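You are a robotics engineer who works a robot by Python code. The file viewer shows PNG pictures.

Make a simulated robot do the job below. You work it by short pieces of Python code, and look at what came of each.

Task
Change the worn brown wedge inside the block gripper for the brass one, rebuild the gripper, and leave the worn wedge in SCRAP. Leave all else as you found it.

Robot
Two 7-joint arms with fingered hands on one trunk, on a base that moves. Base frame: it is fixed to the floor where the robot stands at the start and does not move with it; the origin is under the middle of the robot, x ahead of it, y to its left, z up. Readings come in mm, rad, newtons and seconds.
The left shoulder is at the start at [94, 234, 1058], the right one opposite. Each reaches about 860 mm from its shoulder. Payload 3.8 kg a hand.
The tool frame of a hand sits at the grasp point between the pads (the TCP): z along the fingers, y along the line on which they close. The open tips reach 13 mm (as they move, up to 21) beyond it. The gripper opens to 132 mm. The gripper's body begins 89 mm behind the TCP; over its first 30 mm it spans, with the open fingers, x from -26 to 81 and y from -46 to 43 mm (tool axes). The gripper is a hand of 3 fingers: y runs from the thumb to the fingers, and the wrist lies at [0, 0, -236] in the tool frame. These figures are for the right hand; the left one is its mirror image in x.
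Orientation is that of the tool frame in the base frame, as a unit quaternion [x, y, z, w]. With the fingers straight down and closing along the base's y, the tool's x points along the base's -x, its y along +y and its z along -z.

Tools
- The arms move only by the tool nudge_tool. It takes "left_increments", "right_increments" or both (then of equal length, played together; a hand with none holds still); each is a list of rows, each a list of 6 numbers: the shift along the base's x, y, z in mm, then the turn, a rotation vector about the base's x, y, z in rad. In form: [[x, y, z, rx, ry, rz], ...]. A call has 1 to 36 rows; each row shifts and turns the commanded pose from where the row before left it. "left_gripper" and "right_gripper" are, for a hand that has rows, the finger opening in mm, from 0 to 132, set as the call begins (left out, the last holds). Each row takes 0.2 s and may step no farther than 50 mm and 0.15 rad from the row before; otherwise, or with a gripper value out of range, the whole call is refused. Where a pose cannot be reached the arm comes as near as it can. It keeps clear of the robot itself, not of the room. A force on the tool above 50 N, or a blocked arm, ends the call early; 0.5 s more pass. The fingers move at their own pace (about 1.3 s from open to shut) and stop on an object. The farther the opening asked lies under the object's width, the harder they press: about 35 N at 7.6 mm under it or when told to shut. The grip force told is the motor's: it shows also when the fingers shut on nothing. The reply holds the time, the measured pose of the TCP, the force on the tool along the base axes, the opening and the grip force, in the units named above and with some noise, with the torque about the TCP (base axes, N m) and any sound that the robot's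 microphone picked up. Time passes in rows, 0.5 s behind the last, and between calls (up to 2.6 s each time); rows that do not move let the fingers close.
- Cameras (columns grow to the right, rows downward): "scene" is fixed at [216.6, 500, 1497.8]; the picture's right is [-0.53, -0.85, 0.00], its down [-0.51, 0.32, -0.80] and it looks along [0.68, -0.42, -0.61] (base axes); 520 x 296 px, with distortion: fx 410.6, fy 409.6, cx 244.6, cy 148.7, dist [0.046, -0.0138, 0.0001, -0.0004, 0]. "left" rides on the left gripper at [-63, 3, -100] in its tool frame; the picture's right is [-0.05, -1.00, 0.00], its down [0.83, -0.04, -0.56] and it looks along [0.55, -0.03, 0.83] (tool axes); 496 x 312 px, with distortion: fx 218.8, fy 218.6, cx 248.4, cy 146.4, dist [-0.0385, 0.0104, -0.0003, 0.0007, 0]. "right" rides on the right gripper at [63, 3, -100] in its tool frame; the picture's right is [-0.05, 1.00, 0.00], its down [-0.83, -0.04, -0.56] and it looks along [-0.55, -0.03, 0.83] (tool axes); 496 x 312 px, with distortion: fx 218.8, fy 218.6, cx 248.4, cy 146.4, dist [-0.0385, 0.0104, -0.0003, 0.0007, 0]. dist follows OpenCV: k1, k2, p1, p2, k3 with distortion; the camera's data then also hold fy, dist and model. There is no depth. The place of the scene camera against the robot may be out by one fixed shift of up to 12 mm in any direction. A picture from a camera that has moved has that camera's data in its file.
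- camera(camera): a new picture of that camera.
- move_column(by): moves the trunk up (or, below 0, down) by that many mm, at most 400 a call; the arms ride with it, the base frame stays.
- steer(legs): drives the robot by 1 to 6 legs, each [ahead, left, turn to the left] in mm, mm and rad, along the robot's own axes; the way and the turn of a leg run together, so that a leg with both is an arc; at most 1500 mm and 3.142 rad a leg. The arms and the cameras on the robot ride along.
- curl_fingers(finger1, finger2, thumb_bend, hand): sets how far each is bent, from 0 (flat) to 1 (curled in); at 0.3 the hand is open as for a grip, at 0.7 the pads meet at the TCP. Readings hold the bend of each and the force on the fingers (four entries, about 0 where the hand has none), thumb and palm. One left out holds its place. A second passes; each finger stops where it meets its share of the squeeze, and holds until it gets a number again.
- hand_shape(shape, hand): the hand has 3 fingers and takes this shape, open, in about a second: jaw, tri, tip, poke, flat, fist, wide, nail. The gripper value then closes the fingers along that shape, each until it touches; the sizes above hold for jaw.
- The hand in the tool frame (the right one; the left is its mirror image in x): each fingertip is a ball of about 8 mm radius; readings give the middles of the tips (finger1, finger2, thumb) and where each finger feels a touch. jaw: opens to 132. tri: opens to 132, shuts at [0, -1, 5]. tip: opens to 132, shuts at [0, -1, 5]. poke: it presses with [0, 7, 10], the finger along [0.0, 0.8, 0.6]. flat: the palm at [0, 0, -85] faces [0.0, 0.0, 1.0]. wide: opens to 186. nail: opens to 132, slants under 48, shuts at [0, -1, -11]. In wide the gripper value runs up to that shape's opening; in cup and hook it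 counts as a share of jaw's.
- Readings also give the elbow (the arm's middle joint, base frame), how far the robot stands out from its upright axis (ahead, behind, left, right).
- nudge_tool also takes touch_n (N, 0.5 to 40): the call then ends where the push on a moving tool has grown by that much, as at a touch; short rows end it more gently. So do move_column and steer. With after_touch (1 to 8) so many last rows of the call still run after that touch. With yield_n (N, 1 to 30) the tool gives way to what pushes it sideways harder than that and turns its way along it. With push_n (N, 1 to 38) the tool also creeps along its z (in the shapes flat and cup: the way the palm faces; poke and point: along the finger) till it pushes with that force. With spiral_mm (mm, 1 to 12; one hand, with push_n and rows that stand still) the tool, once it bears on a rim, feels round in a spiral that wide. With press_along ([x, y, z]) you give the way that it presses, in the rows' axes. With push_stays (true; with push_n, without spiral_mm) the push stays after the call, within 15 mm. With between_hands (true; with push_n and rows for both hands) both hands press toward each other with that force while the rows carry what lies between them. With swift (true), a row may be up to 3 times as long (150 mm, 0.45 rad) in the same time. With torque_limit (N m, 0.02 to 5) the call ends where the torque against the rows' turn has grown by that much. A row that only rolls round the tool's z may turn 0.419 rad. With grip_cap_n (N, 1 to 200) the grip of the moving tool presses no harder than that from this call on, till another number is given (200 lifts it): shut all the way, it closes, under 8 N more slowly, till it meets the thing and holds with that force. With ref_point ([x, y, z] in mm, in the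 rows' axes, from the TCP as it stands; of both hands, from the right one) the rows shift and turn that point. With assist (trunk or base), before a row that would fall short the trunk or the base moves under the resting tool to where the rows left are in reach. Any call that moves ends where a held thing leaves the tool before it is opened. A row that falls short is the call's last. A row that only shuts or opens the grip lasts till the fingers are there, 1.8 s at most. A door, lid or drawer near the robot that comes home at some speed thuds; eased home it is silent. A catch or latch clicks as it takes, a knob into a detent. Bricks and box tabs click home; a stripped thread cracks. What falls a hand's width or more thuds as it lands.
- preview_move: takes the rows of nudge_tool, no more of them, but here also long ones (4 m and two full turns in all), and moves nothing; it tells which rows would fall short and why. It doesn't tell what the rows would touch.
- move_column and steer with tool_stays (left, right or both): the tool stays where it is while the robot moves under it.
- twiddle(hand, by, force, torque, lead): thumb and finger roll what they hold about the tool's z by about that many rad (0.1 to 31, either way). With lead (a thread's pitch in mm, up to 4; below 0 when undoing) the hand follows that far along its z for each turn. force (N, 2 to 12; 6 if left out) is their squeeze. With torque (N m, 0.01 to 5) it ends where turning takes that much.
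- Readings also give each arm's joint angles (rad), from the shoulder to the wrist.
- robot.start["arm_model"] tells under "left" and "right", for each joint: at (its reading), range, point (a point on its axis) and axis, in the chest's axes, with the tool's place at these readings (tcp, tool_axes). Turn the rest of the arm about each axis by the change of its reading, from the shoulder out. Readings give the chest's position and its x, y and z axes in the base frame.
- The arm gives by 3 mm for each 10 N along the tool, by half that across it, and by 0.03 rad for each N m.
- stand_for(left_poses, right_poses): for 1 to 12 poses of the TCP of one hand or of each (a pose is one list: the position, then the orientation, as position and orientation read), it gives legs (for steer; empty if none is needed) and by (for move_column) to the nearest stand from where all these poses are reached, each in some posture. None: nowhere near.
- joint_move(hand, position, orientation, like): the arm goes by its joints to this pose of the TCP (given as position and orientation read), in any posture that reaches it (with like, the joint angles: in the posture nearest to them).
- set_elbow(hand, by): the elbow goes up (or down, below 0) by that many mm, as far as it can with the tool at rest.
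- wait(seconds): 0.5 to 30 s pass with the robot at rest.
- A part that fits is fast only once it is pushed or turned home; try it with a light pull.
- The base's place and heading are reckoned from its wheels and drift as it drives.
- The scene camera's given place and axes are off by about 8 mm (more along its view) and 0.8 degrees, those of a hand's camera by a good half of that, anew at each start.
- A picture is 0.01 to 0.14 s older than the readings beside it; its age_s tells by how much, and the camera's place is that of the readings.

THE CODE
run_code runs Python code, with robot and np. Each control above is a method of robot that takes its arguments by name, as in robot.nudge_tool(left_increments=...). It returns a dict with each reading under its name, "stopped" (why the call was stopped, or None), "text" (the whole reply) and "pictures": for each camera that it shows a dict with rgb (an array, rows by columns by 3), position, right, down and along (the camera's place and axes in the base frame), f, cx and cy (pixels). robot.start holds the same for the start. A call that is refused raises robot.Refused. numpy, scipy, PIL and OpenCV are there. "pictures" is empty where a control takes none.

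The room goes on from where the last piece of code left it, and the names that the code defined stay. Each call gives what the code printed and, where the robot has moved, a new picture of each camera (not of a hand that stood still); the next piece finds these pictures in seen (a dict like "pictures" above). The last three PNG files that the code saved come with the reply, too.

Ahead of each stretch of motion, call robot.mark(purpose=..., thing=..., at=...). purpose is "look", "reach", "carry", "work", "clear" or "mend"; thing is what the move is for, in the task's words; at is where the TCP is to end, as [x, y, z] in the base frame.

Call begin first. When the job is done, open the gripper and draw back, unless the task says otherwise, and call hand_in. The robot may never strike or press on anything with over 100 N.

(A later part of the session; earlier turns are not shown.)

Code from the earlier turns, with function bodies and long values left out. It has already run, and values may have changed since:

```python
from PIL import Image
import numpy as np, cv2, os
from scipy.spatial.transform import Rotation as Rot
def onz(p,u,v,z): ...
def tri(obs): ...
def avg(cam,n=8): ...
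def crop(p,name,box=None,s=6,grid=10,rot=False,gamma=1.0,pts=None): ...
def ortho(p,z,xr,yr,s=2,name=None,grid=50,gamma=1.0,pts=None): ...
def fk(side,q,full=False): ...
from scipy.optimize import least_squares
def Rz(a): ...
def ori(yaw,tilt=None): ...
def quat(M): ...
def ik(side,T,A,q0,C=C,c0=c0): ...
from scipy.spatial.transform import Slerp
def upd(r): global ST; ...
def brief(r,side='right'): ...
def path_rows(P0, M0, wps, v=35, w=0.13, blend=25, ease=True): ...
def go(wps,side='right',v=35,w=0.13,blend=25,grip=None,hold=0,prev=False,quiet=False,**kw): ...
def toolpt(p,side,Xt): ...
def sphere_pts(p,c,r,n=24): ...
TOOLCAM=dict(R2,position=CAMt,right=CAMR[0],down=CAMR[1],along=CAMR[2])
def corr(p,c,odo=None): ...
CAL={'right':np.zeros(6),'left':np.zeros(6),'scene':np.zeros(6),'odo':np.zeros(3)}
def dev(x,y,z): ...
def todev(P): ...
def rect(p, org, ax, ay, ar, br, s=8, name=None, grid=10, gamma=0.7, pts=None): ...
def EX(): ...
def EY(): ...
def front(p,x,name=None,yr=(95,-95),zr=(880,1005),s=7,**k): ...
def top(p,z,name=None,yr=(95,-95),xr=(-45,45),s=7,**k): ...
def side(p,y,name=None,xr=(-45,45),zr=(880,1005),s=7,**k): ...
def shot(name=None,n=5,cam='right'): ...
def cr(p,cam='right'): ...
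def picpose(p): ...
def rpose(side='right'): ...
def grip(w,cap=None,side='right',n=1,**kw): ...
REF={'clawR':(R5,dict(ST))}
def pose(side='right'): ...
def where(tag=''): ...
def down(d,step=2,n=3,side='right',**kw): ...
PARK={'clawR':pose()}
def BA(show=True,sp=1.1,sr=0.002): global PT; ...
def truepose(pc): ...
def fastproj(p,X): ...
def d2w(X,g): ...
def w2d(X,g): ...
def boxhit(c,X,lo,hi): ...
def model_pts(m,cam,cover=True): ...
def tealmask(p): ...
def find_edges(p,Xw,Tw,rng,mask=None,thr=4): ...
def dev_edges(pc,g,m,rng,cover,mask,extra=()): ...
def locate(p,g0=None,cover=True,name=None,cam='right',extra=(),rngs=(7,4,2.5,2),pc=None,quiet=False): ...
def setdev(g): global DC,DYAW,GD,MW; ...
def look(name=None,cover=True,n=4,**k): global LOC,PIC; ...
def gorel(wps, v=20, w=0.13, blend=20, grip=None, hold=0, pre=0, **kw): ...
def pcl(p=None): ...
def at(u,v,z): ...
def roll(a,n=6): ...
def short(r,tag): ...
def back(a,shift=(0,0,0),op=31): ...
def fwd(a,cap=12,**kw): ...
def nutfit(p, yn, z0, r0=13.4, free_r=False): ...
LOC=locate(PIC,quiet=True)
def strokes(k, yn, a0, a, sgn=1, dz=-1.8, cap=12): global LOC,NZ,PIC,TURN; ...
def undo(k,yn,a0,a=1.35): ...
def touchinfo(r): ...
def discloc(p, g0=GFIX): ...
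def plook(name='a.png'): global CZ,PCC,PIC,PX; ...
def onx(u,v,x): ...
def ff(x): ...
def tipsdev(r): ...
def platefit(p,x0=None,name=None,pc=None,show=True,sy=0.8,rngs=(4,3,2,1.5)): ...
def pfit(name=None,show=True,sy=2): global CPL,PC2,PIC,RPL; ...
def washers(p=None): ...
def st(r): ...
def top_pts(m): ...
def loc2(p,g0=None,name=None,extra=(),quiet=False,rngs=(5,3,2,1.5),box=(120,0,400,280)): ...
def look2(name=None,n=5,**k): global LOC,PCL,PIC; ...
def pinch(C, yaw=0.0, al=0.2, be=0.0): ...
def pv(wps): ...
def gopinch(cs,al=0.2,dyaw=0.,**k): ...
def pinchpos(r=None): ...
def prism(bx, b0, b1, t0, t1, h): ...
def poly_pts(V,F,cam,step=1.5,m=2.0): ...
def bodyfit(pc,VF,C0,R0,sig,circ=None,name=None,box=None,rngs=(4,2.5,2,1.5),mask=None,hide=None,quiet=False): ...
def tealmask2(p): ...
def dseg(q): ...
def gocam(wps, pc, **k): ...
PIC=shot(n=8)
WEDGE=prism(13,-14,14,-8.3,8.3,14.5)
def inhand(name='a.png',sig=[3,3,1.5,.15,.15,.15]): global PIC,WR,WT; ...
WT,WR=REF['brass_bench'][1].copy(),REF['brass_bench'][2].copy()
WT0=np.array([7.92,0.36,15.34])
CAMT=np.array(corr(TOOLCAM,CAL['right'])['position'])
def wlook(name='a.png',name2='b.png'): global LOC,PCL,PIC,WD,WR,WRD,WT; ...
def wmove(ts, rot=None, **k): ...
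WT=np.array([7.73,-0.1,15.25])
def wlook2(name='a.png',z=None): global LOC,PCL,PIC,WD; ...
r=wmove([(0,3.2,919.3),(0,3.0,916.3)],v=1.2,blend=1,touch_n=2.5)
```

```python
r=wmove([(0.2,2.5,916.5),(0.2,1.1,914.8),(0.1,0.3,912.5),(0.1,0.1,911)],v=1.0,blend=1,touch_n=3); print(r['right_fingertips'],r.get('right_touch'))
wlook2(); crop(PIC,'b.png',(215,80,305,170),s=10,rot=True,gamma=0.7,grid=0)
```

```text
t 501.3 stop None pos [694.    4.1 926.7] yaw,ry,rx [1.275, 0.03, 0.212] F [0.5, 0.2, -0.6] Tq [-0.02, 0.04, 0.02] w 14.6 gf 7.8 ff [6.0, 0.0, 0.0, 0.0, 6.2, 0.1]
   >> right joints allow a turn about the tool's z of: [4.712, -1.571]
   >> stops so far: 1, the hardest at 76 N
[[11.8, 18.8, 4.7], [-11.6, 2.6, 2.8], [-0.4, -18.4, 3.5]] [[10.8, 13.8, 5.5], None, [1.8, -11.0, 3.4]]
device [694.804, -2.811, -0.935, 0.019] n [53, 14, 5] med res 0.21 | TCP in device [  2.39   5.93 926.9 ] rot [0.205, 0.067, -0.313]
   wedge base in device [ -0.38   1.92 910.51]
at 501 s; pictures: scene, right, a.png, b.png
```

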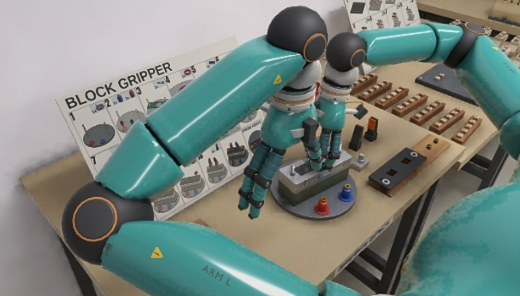

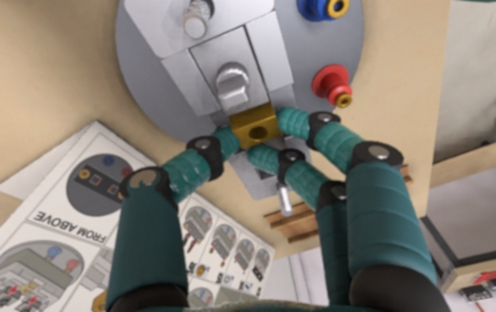

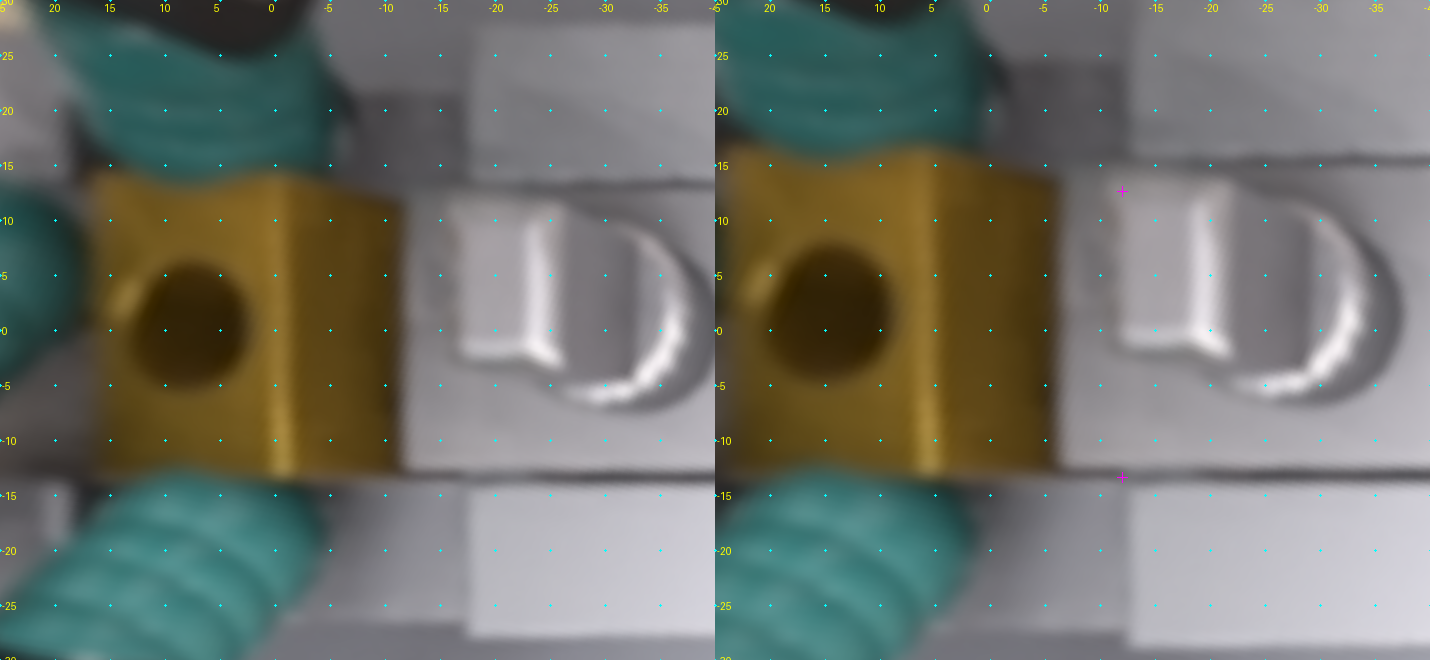

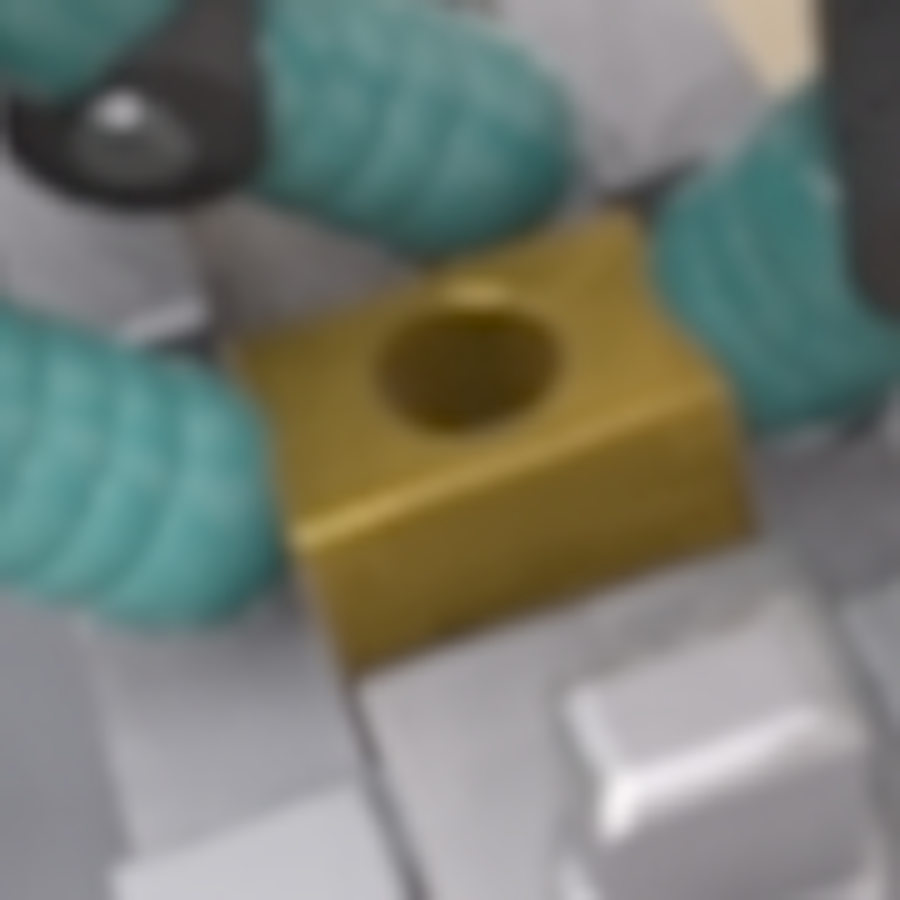

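```python
r=wmove([(0.0,0.8,908),(0,0.6,902)],v=1.0,blend=1,touch_n=3); print(r['right_fingertips'],r.get('right_touch'))
wlook2(); crop(PIC,'b.png',(215,80,305,170),s=10,rot=True,gamma=0.7,grid=0)
```

```text
t 503.9 stop stopped in row 11 (right hand): the force on the tool changed by as much as was asked; the commanded pose now lies on the row's line, as far along as the tool got pos [695.2   1.5 918.7] yaw,ry,rx [1.275, 0.03, 0.212] F [1.1, 0.1, -0.4] Tq [-0.01, 0.03, 0.05] w 11.5 gf 8.3 ff [4.1, 0.2, 0.1, 0.1, 5.1, 0.0]
   >> right joints allow a turn about the tool's z of: [4.712, -1.571]
   >> stops so far: 1, the hardest at 76 N
   >> stopped in row 11 (right hand): the force on the tool changed by as much as was asked; the commanded pose now lies on the row's line, as far along as the tool got
[[12.1, 16.8, 4.5], [-11.6, 2.6, 2.8], [-0.6, -13.5, 2.9]] [[10.6, 13.5, 4.4], None, [1.1, -9.4, 3.4]]
device [694.364, -2.609, 0.073, 0.021] n [55, 14, 5] med res 0.21 | TCP in device [  2.27   3.68 920.33] rot [0.204, 0.067, -0.313]
   wedge base in device [ -0.5   -0.34 903.94]
at 504 s; pictures: scene, right, a.png, b.png
```

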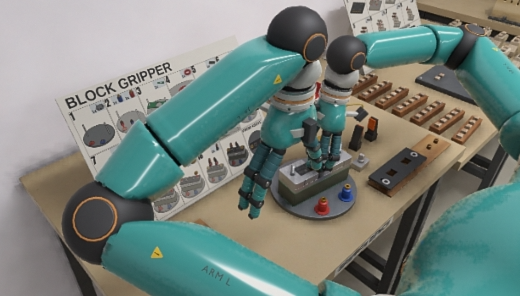

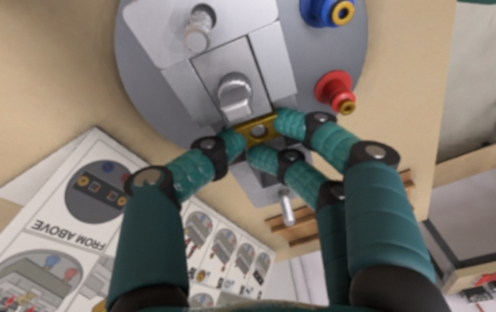

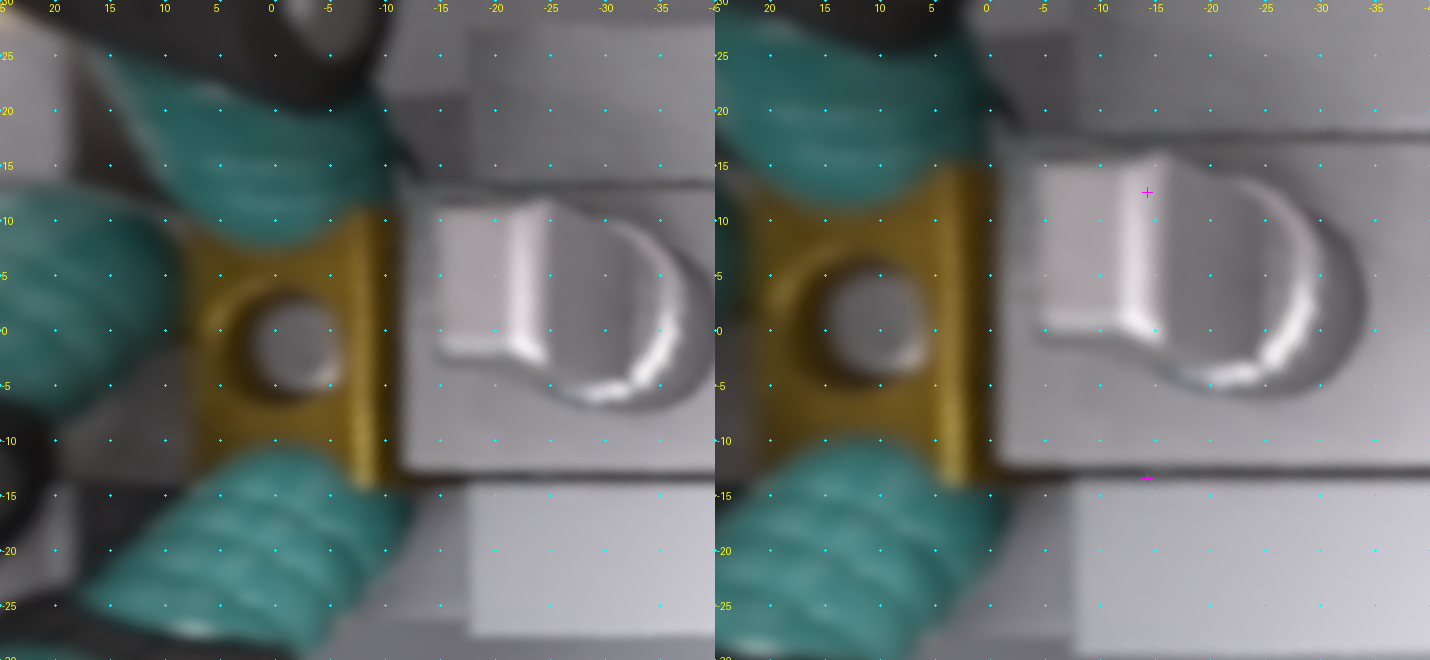

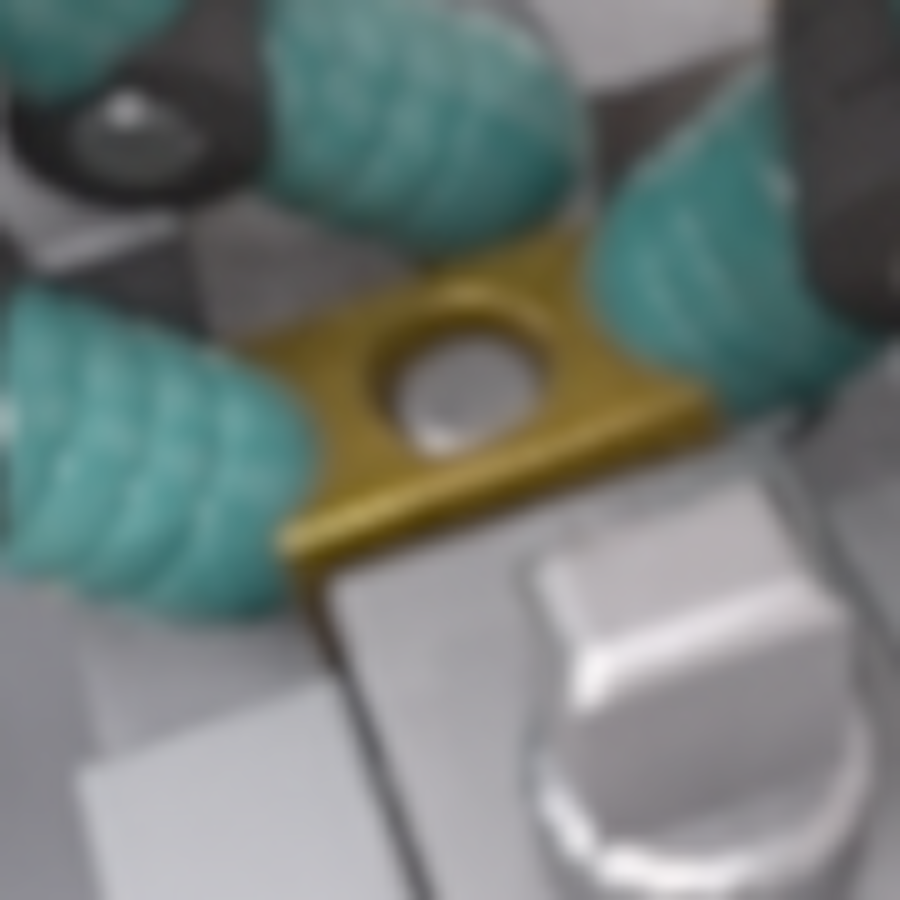

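```python
robot.mark(purpose='clear',thing='brass wedge',at=[696,2,960])
r=upd(robot.curl_fingers(finger1=0.59,thumb_bend=0.59,hand='right')); brief(r); print(r['right_fingertips'],r.get('right_touch'))
PIC=shot(); crop(PIC,'b.png',(205,70,315,180),s=8,rot=True,gamma=0.7,grid=0)
```

```text
t 505.0 stop None pos [695.    1.6 918.6] yaw,ry,rx [1.274, 0.034, 0.211] F [-0.2, 0.0, 0.1] Tq [0.03, 0.01, -0.02] w 36.7 gf 0.2 ff [0.0, 0.2, 0.0, 0.0, 0.0, 0.1]
   >> stops so far: 1, the hardest at 76 N
[[12.1, 24.2, 4.4], [-11.6, 0.6, 3.0], [0.7, -25.1, 2.9]] None
at 505 s; pictures: scene, right, b.png
```

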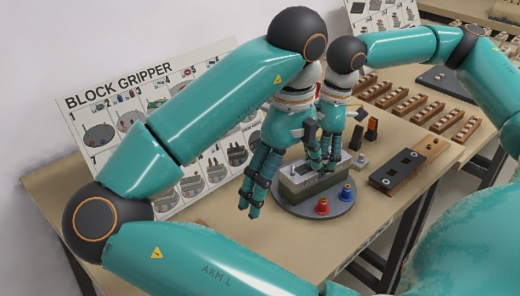

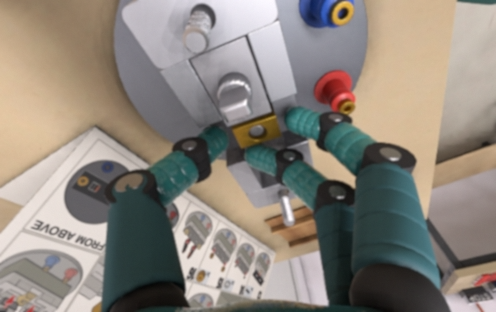

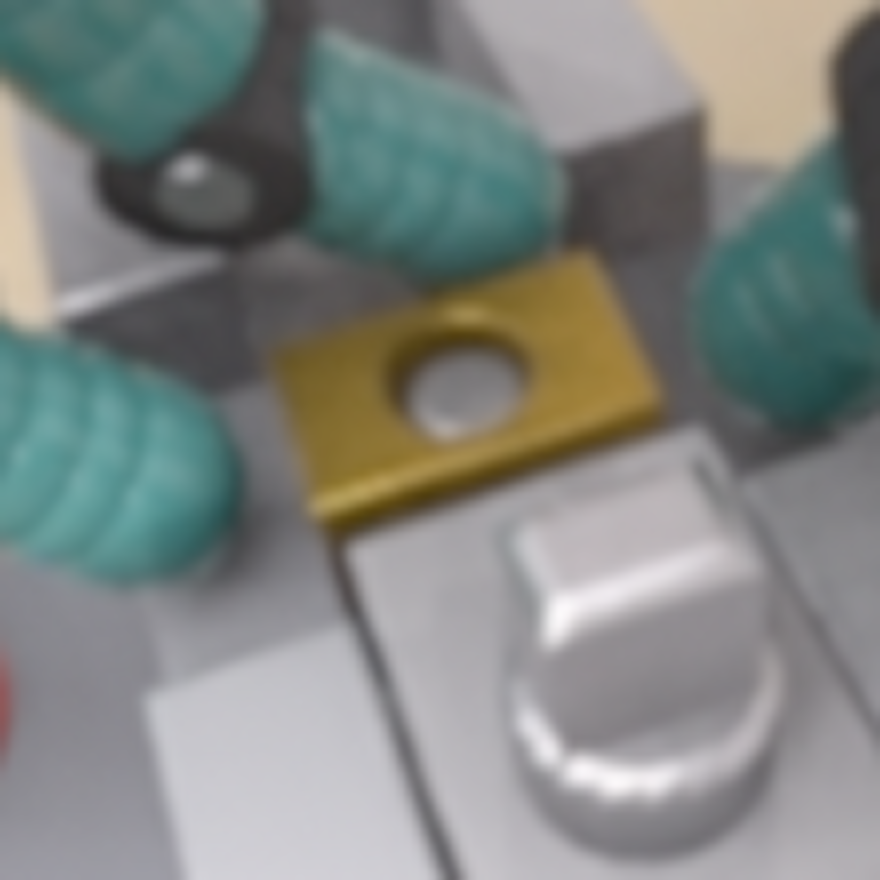

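```python
robot.mark(purpose='reach',thing='left jaw of the block gripper',at=[696,-152,877])
P0,M0=pose(); Pj,Mj=PARK['jawL']; print(Pj)
Mi=Slerp([0,1],Rot.from_matrix([M0,Mj]))([0.08,0.5,0.9]).as_matrix()
r=go([(P0+[0,0,28],None),(P0+[0,-5,50],Mi[0]),([696,-90,968],Mi[1]),(Pj+[0,0,65],Mi[2]),(Pj+[0,0,32],Mj)],v=28,w=0.14,blend=20)
JAW=prism(12.85,-15.6,20.0,-21.5,20.0,14.3)
P,M=pose(); r=go([(Pj+[0,0,0.3],Mj)],v=8,grip=22,grip_cap_n=8,touch_n=4)
PIC=shot(n=8); crop(PIC,'a.png',(200,70,320,180),s=8,rot=True); crop(REF['jawL_park'],'b.png',(200,70,320,180),s=8,rot=True)
```

```text
[ 696.39 -151.9   876.89]
t 507.8 stop None pos [ 695.5 -151.8  909.8] yaw,ry,rx [0.022, -0.0, -0.002] F [1.0, -0.7, -0.6] Tq [0.01, -0.01, 0.0] w 39.2 gf 0.1 ff [0.0, 0.1, 0.0, 0.1, 0.0, 0.1]
   >> right joints allow a turn about the tool's z of: [3.316, -2.618]
   >> stops so far: 1, the hardest at 76 N
t 509.6 stop None pos [ 695.  -152.2  877.5] yaw,ry,rx [0.022, -0.002, -0.002] F [-1.0, 0.2, -1.2] Tq [0.0, -0.01, 0.03] w 21.1 gf 0.0 ff [0.1, 0.0, 0.0, 0.1, 0.0, 0.0]
   >> right joints allow a turn about the tool's z of: [3.316, -2.618]
   >> stops so far: 1, the hardest at 76 N
at 510 s; pictures: scene, right, a.png, b.png
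```

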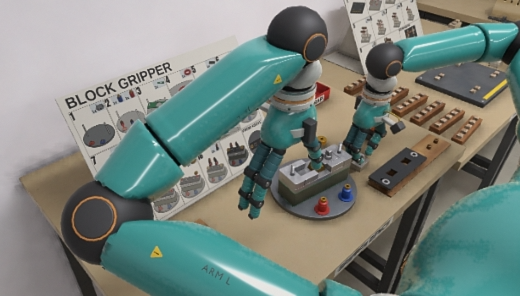

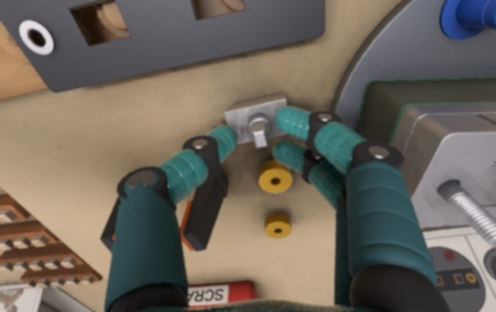

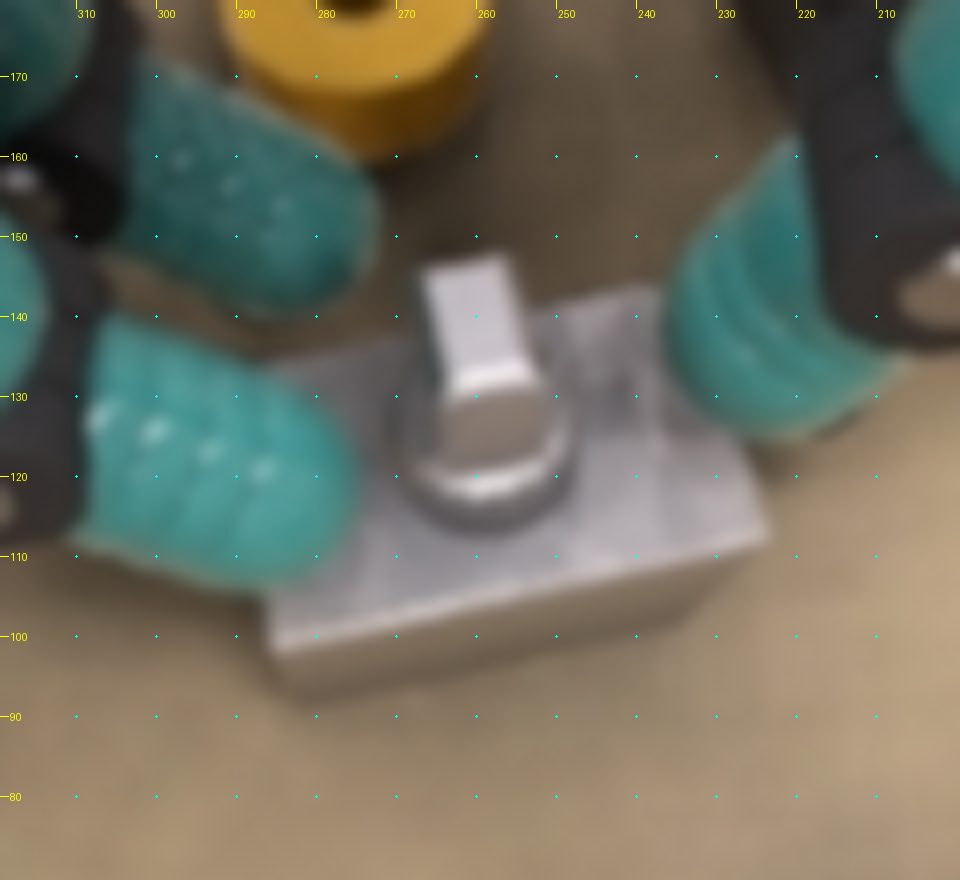

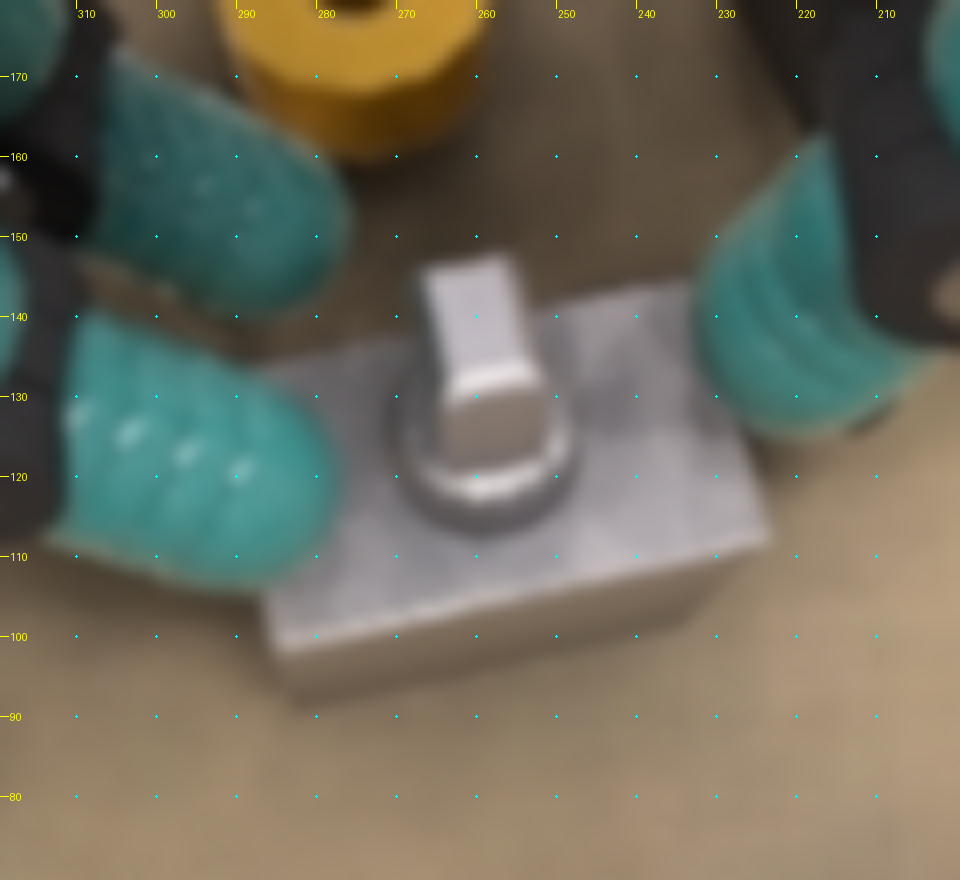

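```python
pc=cr(PIC); P,M=truepose(pc)
for z in (854,855,856): print(z,[onz(pc,u,v,z).round(1).tolist() for u,v in((285.5,98.3),(223.3,112),(236.5,143.8))])
for z in (840,841): print(z,[onz(pc,u,v,z).round(1).tolist() for u,v in((282,91),(234.5,101.3))])
print(onz(pc,259.5,138.5,875.5),P)
HIDE=[([-9,-9,14.5],[9,9,36])]
JAW=prism(12.85,-15.8,20.0,-21.5,20.0,14.3)
CJ,RJ=bodyfit(pc,JAW,np.array([696,-151,840.5]),Rz(0.19),[4,4,1,.002,.002,.2],name='a.png',hide=HIDE,rngs=(5,3,2,1.5))
JT,JR=M.T@(CJ-P),M.T@RJ; print(JT)
REF['jaw_bench']=(PIC,JT.copy(),JR.copy())
```

```text
854 [[681.2, -133.6, 854.0], [689.9, -173.8, 854.0], [715.1, -166.5, 854.0]]
855 [[680.8, -133.8, 855.0], [689.4, -173.7, 855.0], [714.4, -166.4, 855.0]]
856 [[680.4, -134.0, 856.0], [689.0, -173.5, 856.0], [713.8, -166.3, 856.0]]
840 [[681.4, -134.1, 840.0], [688.3, -167.2, 840.0]]
841 [[681.1, -134.3, 841.0], [687.9, -167.1, 841.0]]
[ 697.5  -150.75  875.5 ] [ 698.5  -153.31  876.86]
body [ 695.98 -149.6   843.96] rot [-0.002, -0.018, 0.218] n 69 res 0.10
[ 2.53  3.8  32.89]
at 510 s; pictures: a.png
```

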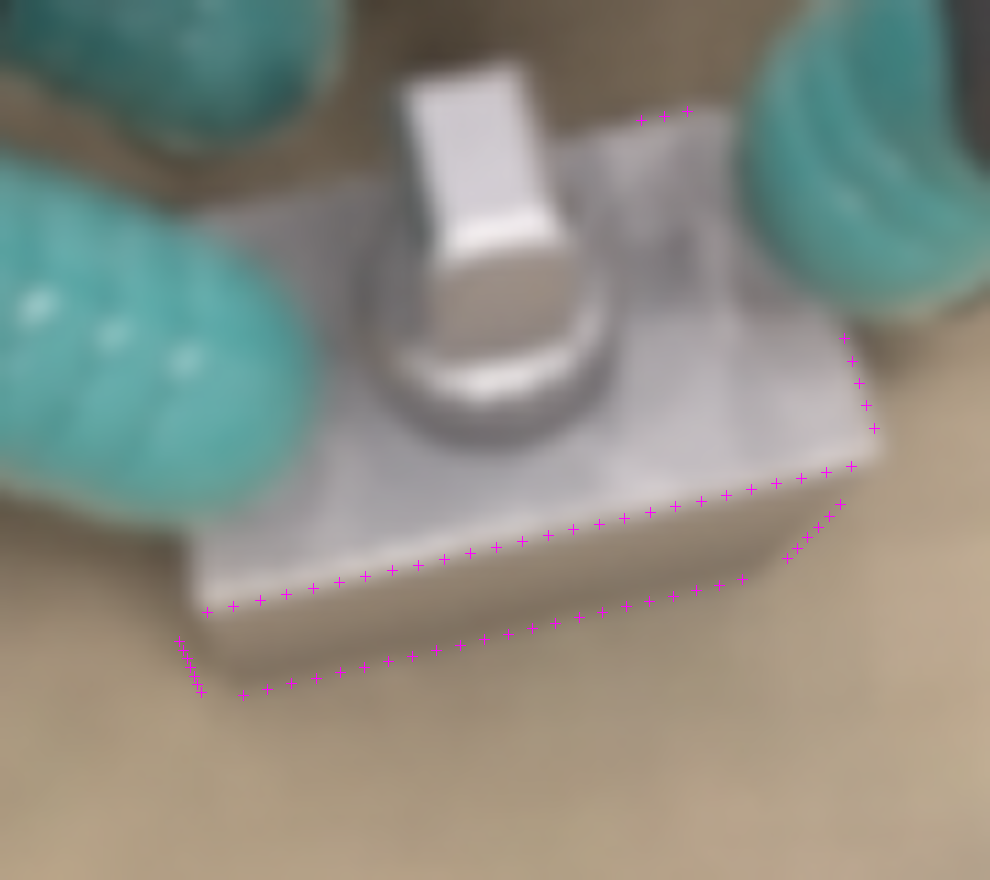

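```python
JAW=prism(13,-13.6,20.2,-20.6,20.2,14.3)
CJ,RJ=bodyfit(pc,JAW,np.array([697.4,-150.2,840.7]),Rz(0.213),[4,4,.5,.002,.002,.2],hide=HIDE,rngs=(3,2,1.5)); JT,JR=M.T@(CJ-P),M.T@RJ; print(JT)
REF['jaw_bench']=(PIC,JT.copy(),JR.copy())
r=upd(robot.nudge_tool(right_increments=[[0,0.5,-1,0,0,0],[0,0.3,-1,0,0,0]])); brief(r)
r=grip(0,cap=8,n=4); print(r.get('right_touch'))
def jhand(name='a.png',sig=[3,3,1.5,.1,.1,.1]):
    global PIC,JT,JR
    PIC=shot(n=8); pc=cr(PIC); P,M=truepose(pc)
    C,R=bodyfit(pc,JAW,P+M@JT,M@JR,sig,name=name,hide=HIDE,rngs=(4,2.5,2,1.5)); JT=M.T@(C-P); JR=M.T@R; print('   in tool',JT)
    return pc,C,R
JT=JT-[0,1,2]; _=jhand('a.png')
robot.mark(purpose='carry',thing='left jaw of the block gripper',at=[695,27,938])
r=upd(robot.nudge_tool(right_increments=[[0,0,2,0,0,0],[0,0,4,0,0,0],[0,0,5,0,0,0],[0,0,4,0,0,0]])); brief(r); print(r['right_fingertips'],r.get('right_touch'))
_=jhand('b.png')
```

```text
body [ 697.35 -150.99  841.4 ] rot [-0.001, -0.007, 0.218] n 67 res 0.09
[ 1.19  2.39 35.46]
t 510.4 stop None pos [ 694.6 -150.8  874.7] yaw,ry,rx [0.024, -0.002, -0.002] F [-0.3, -1.0, 0.3] Tq [0.02, -0.01, -0.01] w 21.1 gf 0.1 ff [0.1, 0.0, 0.0, 0.0, 0.1, 0.0]
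   >> right joints allow a turn about the tool's z of: [3.316, -2.618]
   >> stops so far: 1, the hardest at 76 N
t 512.0 stop None pos [ 694.6 -150.9  874.7] yaw,ry,rx [0.022, -0.002, -0.002] F [-0.2, -0.5, 0.5] Tq [0.04, 0.01, -0.01] w 0.0 gf 8.5 ff [7.1, 2.2, 0.0, 0.0, 7.8, 0.0]
   >> right joints allow a turn about the tool's z of: [3.316, -2.618]
   >> stops so far: 1, the hardest at 76 N
   tips [[11.6, 9.3, 6.3], [-12.4, 4.9, 3.4], [0.4, -8.6, 3.9]]
[[7.9, 5.1, 7.1], [-6.0, 2.7, 7.4], [1.9, -1.5, 5.0]]
body [ 698.42 -150.13  842.05] rot [-0.043, -0.019, 0.293] n 66 res 0.07
   in tool [ 0.71  1.69 33.  ]
t 513.3 stop None pos [ 694.9 -149.5  890.4] yaw,ry,rx [0.022, -0.002, -0.002] F [0.4, 0.9, -0.4] Tq [-0.02, 0.01, 0.01] w 0.0 gf 8.1 ff [7.6, 1.7, 0.0, 0.0, 7.9, 0.1]
   >> right joints allow a turn about the tool's z of: [3.316, -2.618]
   >> stops so far: 1, the hardest at 76 N
[[11.6, 9.3, 6.3], [-12.4, 6.7, 3.9], [0.0, -7.6, 4.5]] [[7.9, 4.8, 5.9], [-5.2, 2.9, 5.8], [1.6, -0.4, 5.3]]
body [ 698.63 -150.04  857.05] rot [-0.034, 0.006, 0.328] n 63 res 0.30
   in tool [ 0.29  1.07 32.84]
at 513 s; pictures: scene, right, a.png, b.png
```

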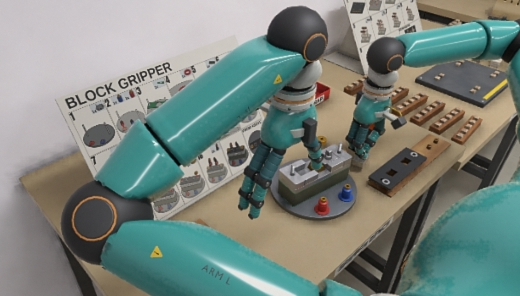

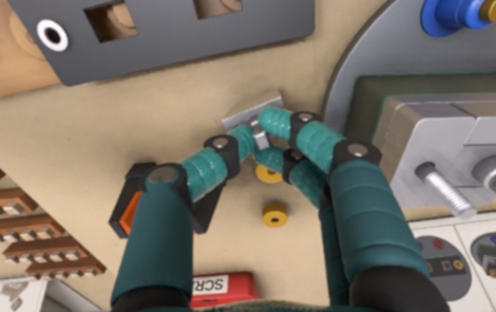

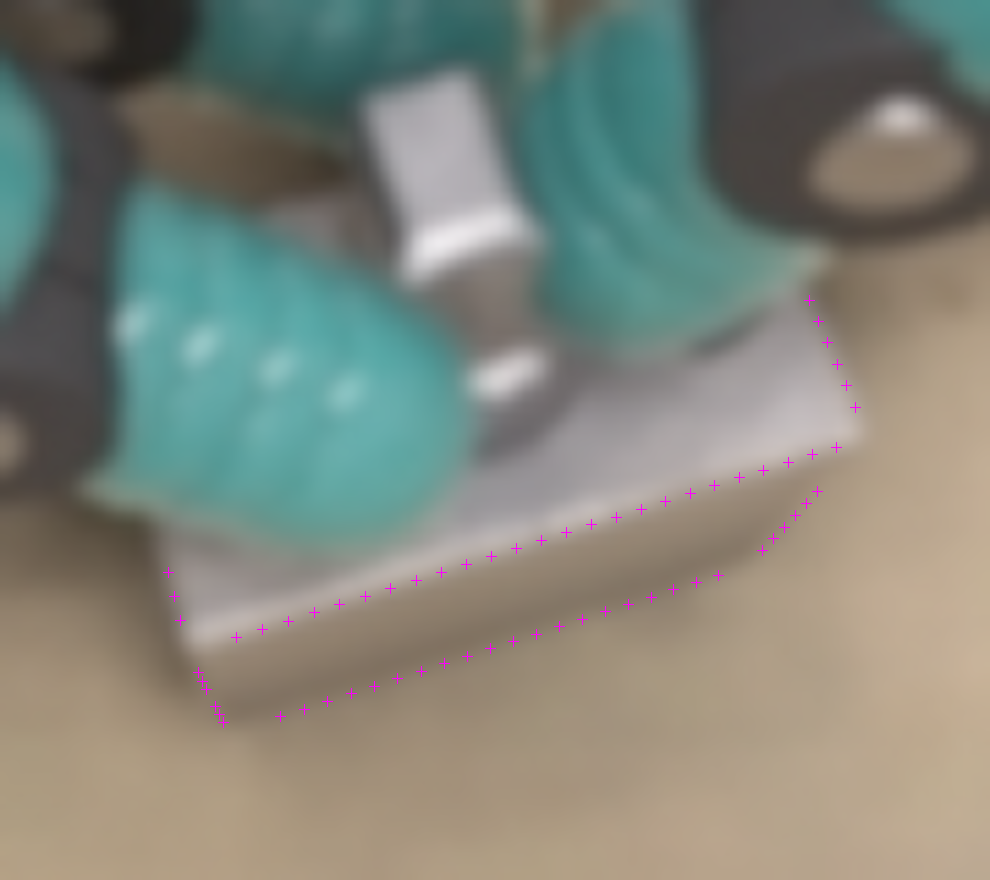

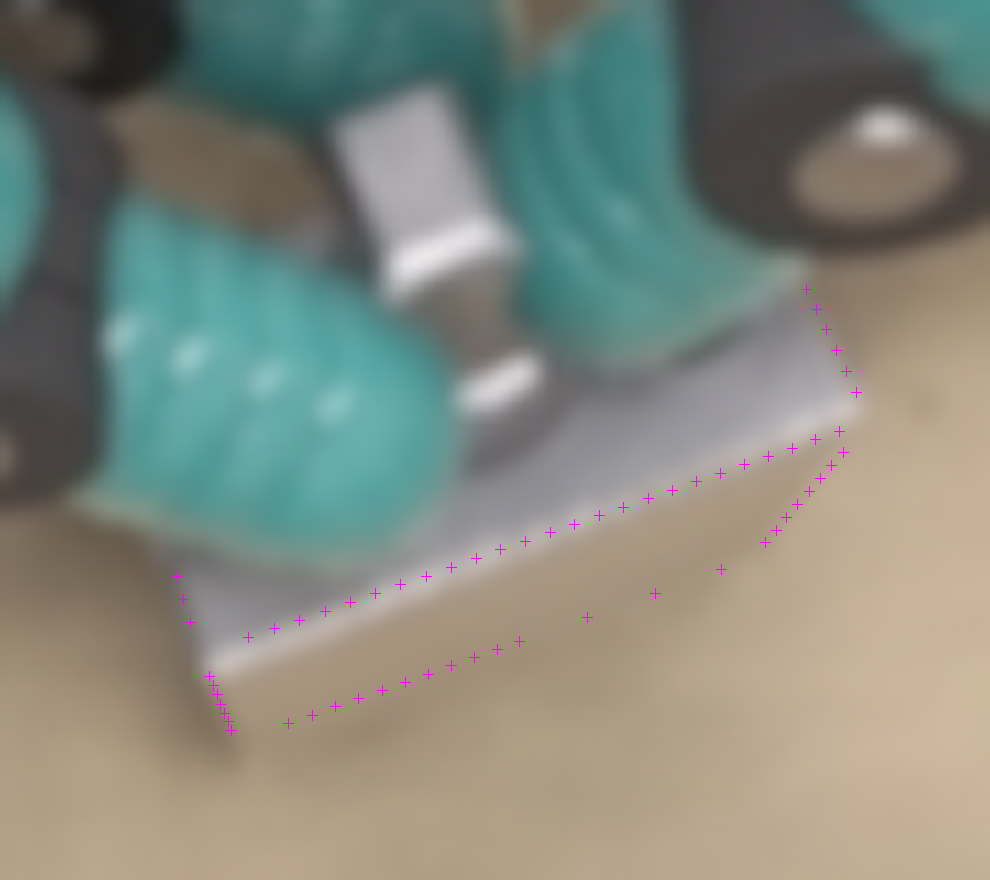

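```python
P0,M0=pose(); setdev([695.0,-3.0,0,0.02])
M1=Rz(0.02-0.345)@M0; Mi=Slerp([0,1],Rot.from_matrix([M0,M1]))([0.3,0.7]).as_matrix()
r=go([(P0+[0,0,70],Mi[0]),([696,-100,988],Mi[1]),(dev(0,30,988),M1),(dev(0,30,962),M1)],v=24,blend=22); print(r['right_fingertips'],r.get('right_touch'))
def jlook(name='a.png',name2='b.png',fit=True,sig=[3,3,1.,.1,.1,.1]):
    global PIC,JT,JR,LOC,PCL,JD,JRD
    PIC=shot(n=8); pc=cr(PIC); P,M=truepose(pc); C,R=P+M@JT,M@JR
    if fit: C,R=bodyfit(pc,JAW,C,R,sig,name=name,hide=HIDE,rngs=(3,2,1.5),quiet=True); JT=M.T@(C-P); JR=M.T@R
    c=todev(C); g,P,M=loc2(PIC,g0=[695.2,-3.0,0,0.02],name=name2,extra=[(c+[-15,-23,0],c+[15,23,15])],box=(120,20,370,240)); LOC=(g,P,M); setdev(g); PCL=pcl()
    JD=w2d(C,g); JRD=Rot.from_matrix(Rz(-g[3])@R).as_rotvec(); print('   jaw base in device',JD,'rot',np.round(JRD,3).tolist(),'in tool',JT)
jlook()
```

```text
t 516.4 stop None pos [694.7  27.6 960.5] yaw,ry,rx [-0.297, -0.001, -0.004] F [0.1, 0.7, -1.3] Tq [-0.01, 0.03, 0.0] w 0.0 gf 8.2 ff [7.8, 1.7, 0.0, 0.1, 7.7, 0.0]
   >> right joints allow a turn about the tool's z of: [2.793, -3.316]
   >> stops so far: 1, the hardest at 76 N
[[11.6, 9.3, 6.3], [-12.3, 6.4, 4.7], [0.0, -7.6, 4.5]] [[8.2, 4.6, 5.8], [-4.5, 4.4, 5.5], [2.0, -1.0, 5.4]]
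device [696.167, -3.332, -0.636, 0.021] n [43, 14, 19] med res 0.12 | TCP in device [  1.51  29.57 962.49] rot [-0.001, -0.007, -1.89]
   jaw base in device [  0.76  30.23 930.65] rot [-0.104, -0.002, 0.039] in tool [ 1.04  0.54 31.84]
at 516 s; pictures: scene, right, a.png, b.png
```

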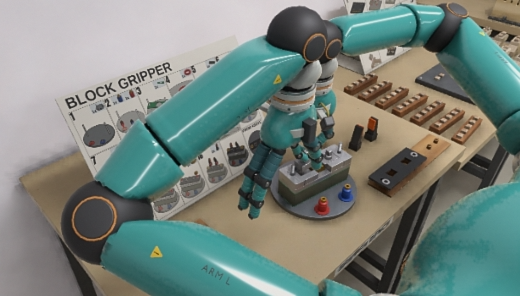

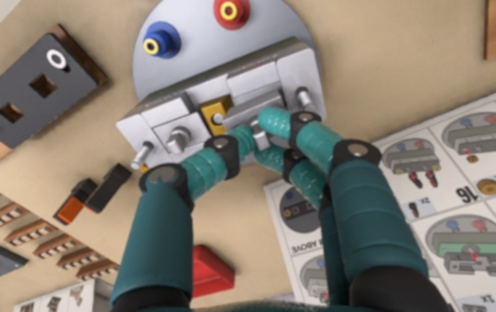

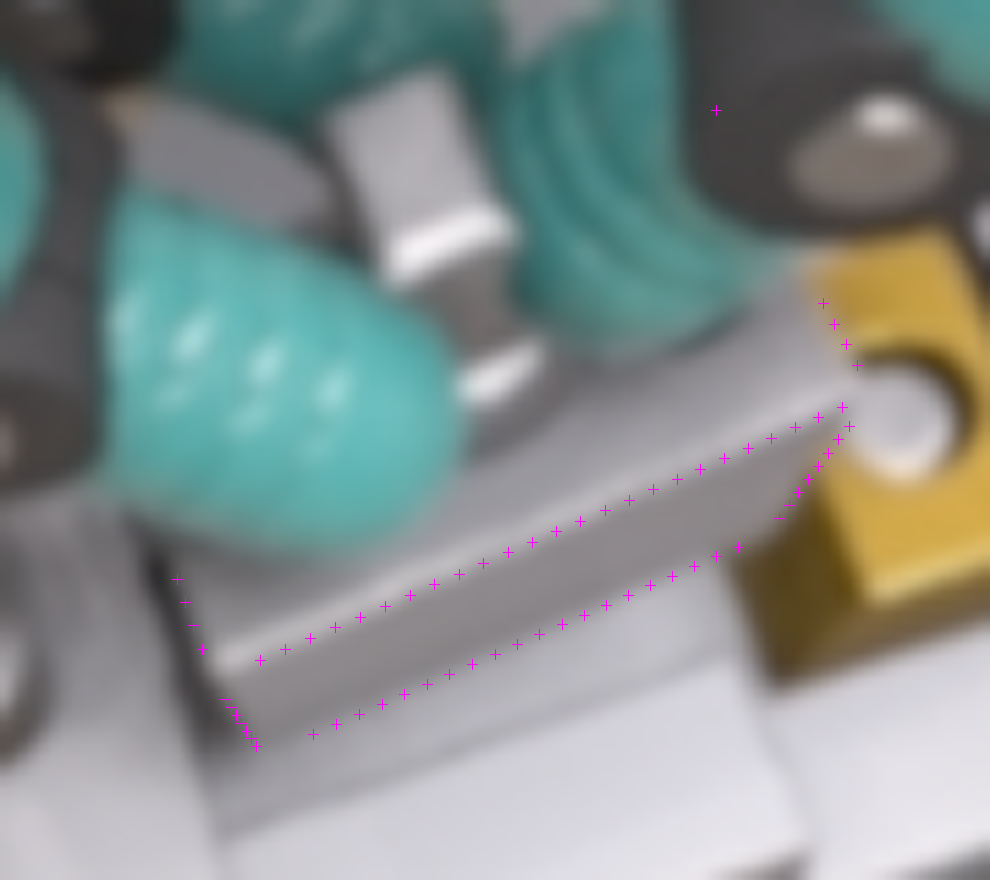

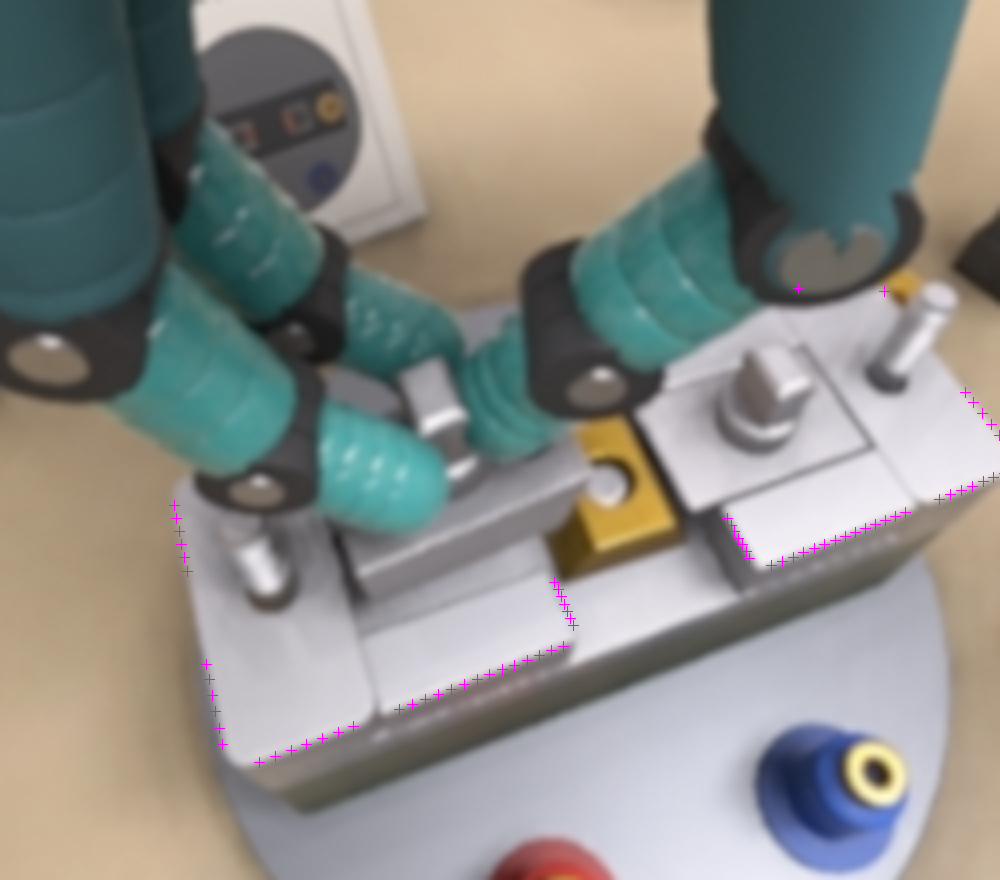

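```python
def multifit(pc,parts,C0,R0,sig,name=None,rngs=(2.5,2,1.5),hide=None,w=None,quiet=False,box=None):
    x=np.zeros(6); mask=tealmask2(pc)
    Wf=lambda x,X: X@(Rot.from_rotvec(x[3:]).as_matrix()@R0).T+C0+x[:3]
    for rng in rngs:
        R=Rot.from_rotvec(x[3:]).as_matrix()@R0; cam=R.T@(pc['position']-C0-x[:3]); X,T,Wt=parts(cam)
        e,n,ok=find_edges(pc,Wf(x,X),T@R.T,rng,mask,thr=3)
        f=lambda x: np.r_[((((fastproj(pc,Wf(x,X))-e)*n).sum(1))*Wt)[ok]/0.3,x/np.array(sig)]
        r=least_squares(f,x,loss='soft_l1',f_scale=1.5,x_scale='jac'); x=r.x
    C=C0+x[:3]; R=Rot.from_rotvec(x[3:]).as_matrix()@R0
    if not quiet: print('body',C,'rot',np.round(Rot.from_matrix(R).as_rotvec(),3).tolist(),'n',ok.sum(),'res %.2f'%(np.median(np.abs(r.fun[:-6]))*.3))
    if name: crop(pc,name,box or (212,80,302,160),s=11,rot=True,gamma=0.9,grid=10,pts=fastproj(pc,Wf(x,X))[ok])
    return C,R
def seg(a,b,n): a=np.array(a,float);b=np.array(b,float); return a+(b-a)*np.linspace(0,1,n)[:,None],np.tile((b-a)/np.linalg.norm(b-a),(n,1))
TN=dict(xa=-6.6,xb=5.6,hy=3.6,z=35,y0=0.)
def jparts(cam):
    S=[seg((-13,-17,14),(-13,18,14),20),seg((-13,-11,0),(-13,18,0),16),seg((-11,-20.6,14.3),(-2,-20.6,14.3),6),seg((-11,20.2,14.3),(-4,20.2,14.3),5),seg((-13,-15,2.9),(-13,-19,11),5),seg((-13,20.2,3),(-13,20.2,11),4),
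       seg((-3,TN['y0']+TN['hy'],TN['z']),(4,TN['y0']+TN['hy'],TN['z']),6),seg((-3,TN['y0']-TN['hy'],TN['z']),(4,TN['y0']-TN['hy'],TN['z']),6),seg((TN['xb'],-2,TN['z']),(TN['xb'],2,TN['z']),5),seg((TN['xa'],-2,TN['z']-1),(TN['xa'],2,TN['z']-1),5)]
    X=np.vstack([s[0] for s in S]);T=np.vstack([s[1] for s in S]); return X,T,np.r_[np.ones(56),1.5*np.ones(22)]
import builtins
_tm=tealmask2
tealmask2=lambda p: np.zeros(p['rgb'].shape[:2],bool)
p=REF['jaw_bench'][0]; pc=cr(p); P,M=truepose(pc)
_=multifit(pc,jparts,P+M@REF['jaw_bench'][1],M@REF['jaw_bench'][2],[3,3,1.,.1,.1,.1],'a.png')
pc=cr(PIC); P,M=truepose(pc)
for rx in (-0.1,-0.03):
    C,R=multifit(pc,jparts,P+M@JT,Rz(0.05)@Rot.from_rotvec([rx,0,0]).as_matrix(),[3,3,1.,.1,.1,.1],'b.png')
    print(w2d(C,LOC[0]),M.T@(C-P))
tealmask2=_tm
```

```text
body [ 697.57 -151.01  839.9 ] rot [-0.01, 0.028, 0.211] n 76 res 0.30
body [696.55  26.92 928.85] rot [-0.091, 0.017, 0.06] n 76 res 0.21
[  1.    30.24 929.49] [ 0.82  0.63 33.  ]
body [696.12  27.35 929.76] rot [-0.067, 0.022, 0.07] n 73 res 0.22
[  0.58  30.68 930.39] [ 1.35  0.91 32.09]
at 516 s; pictures: a.png, b.png
```

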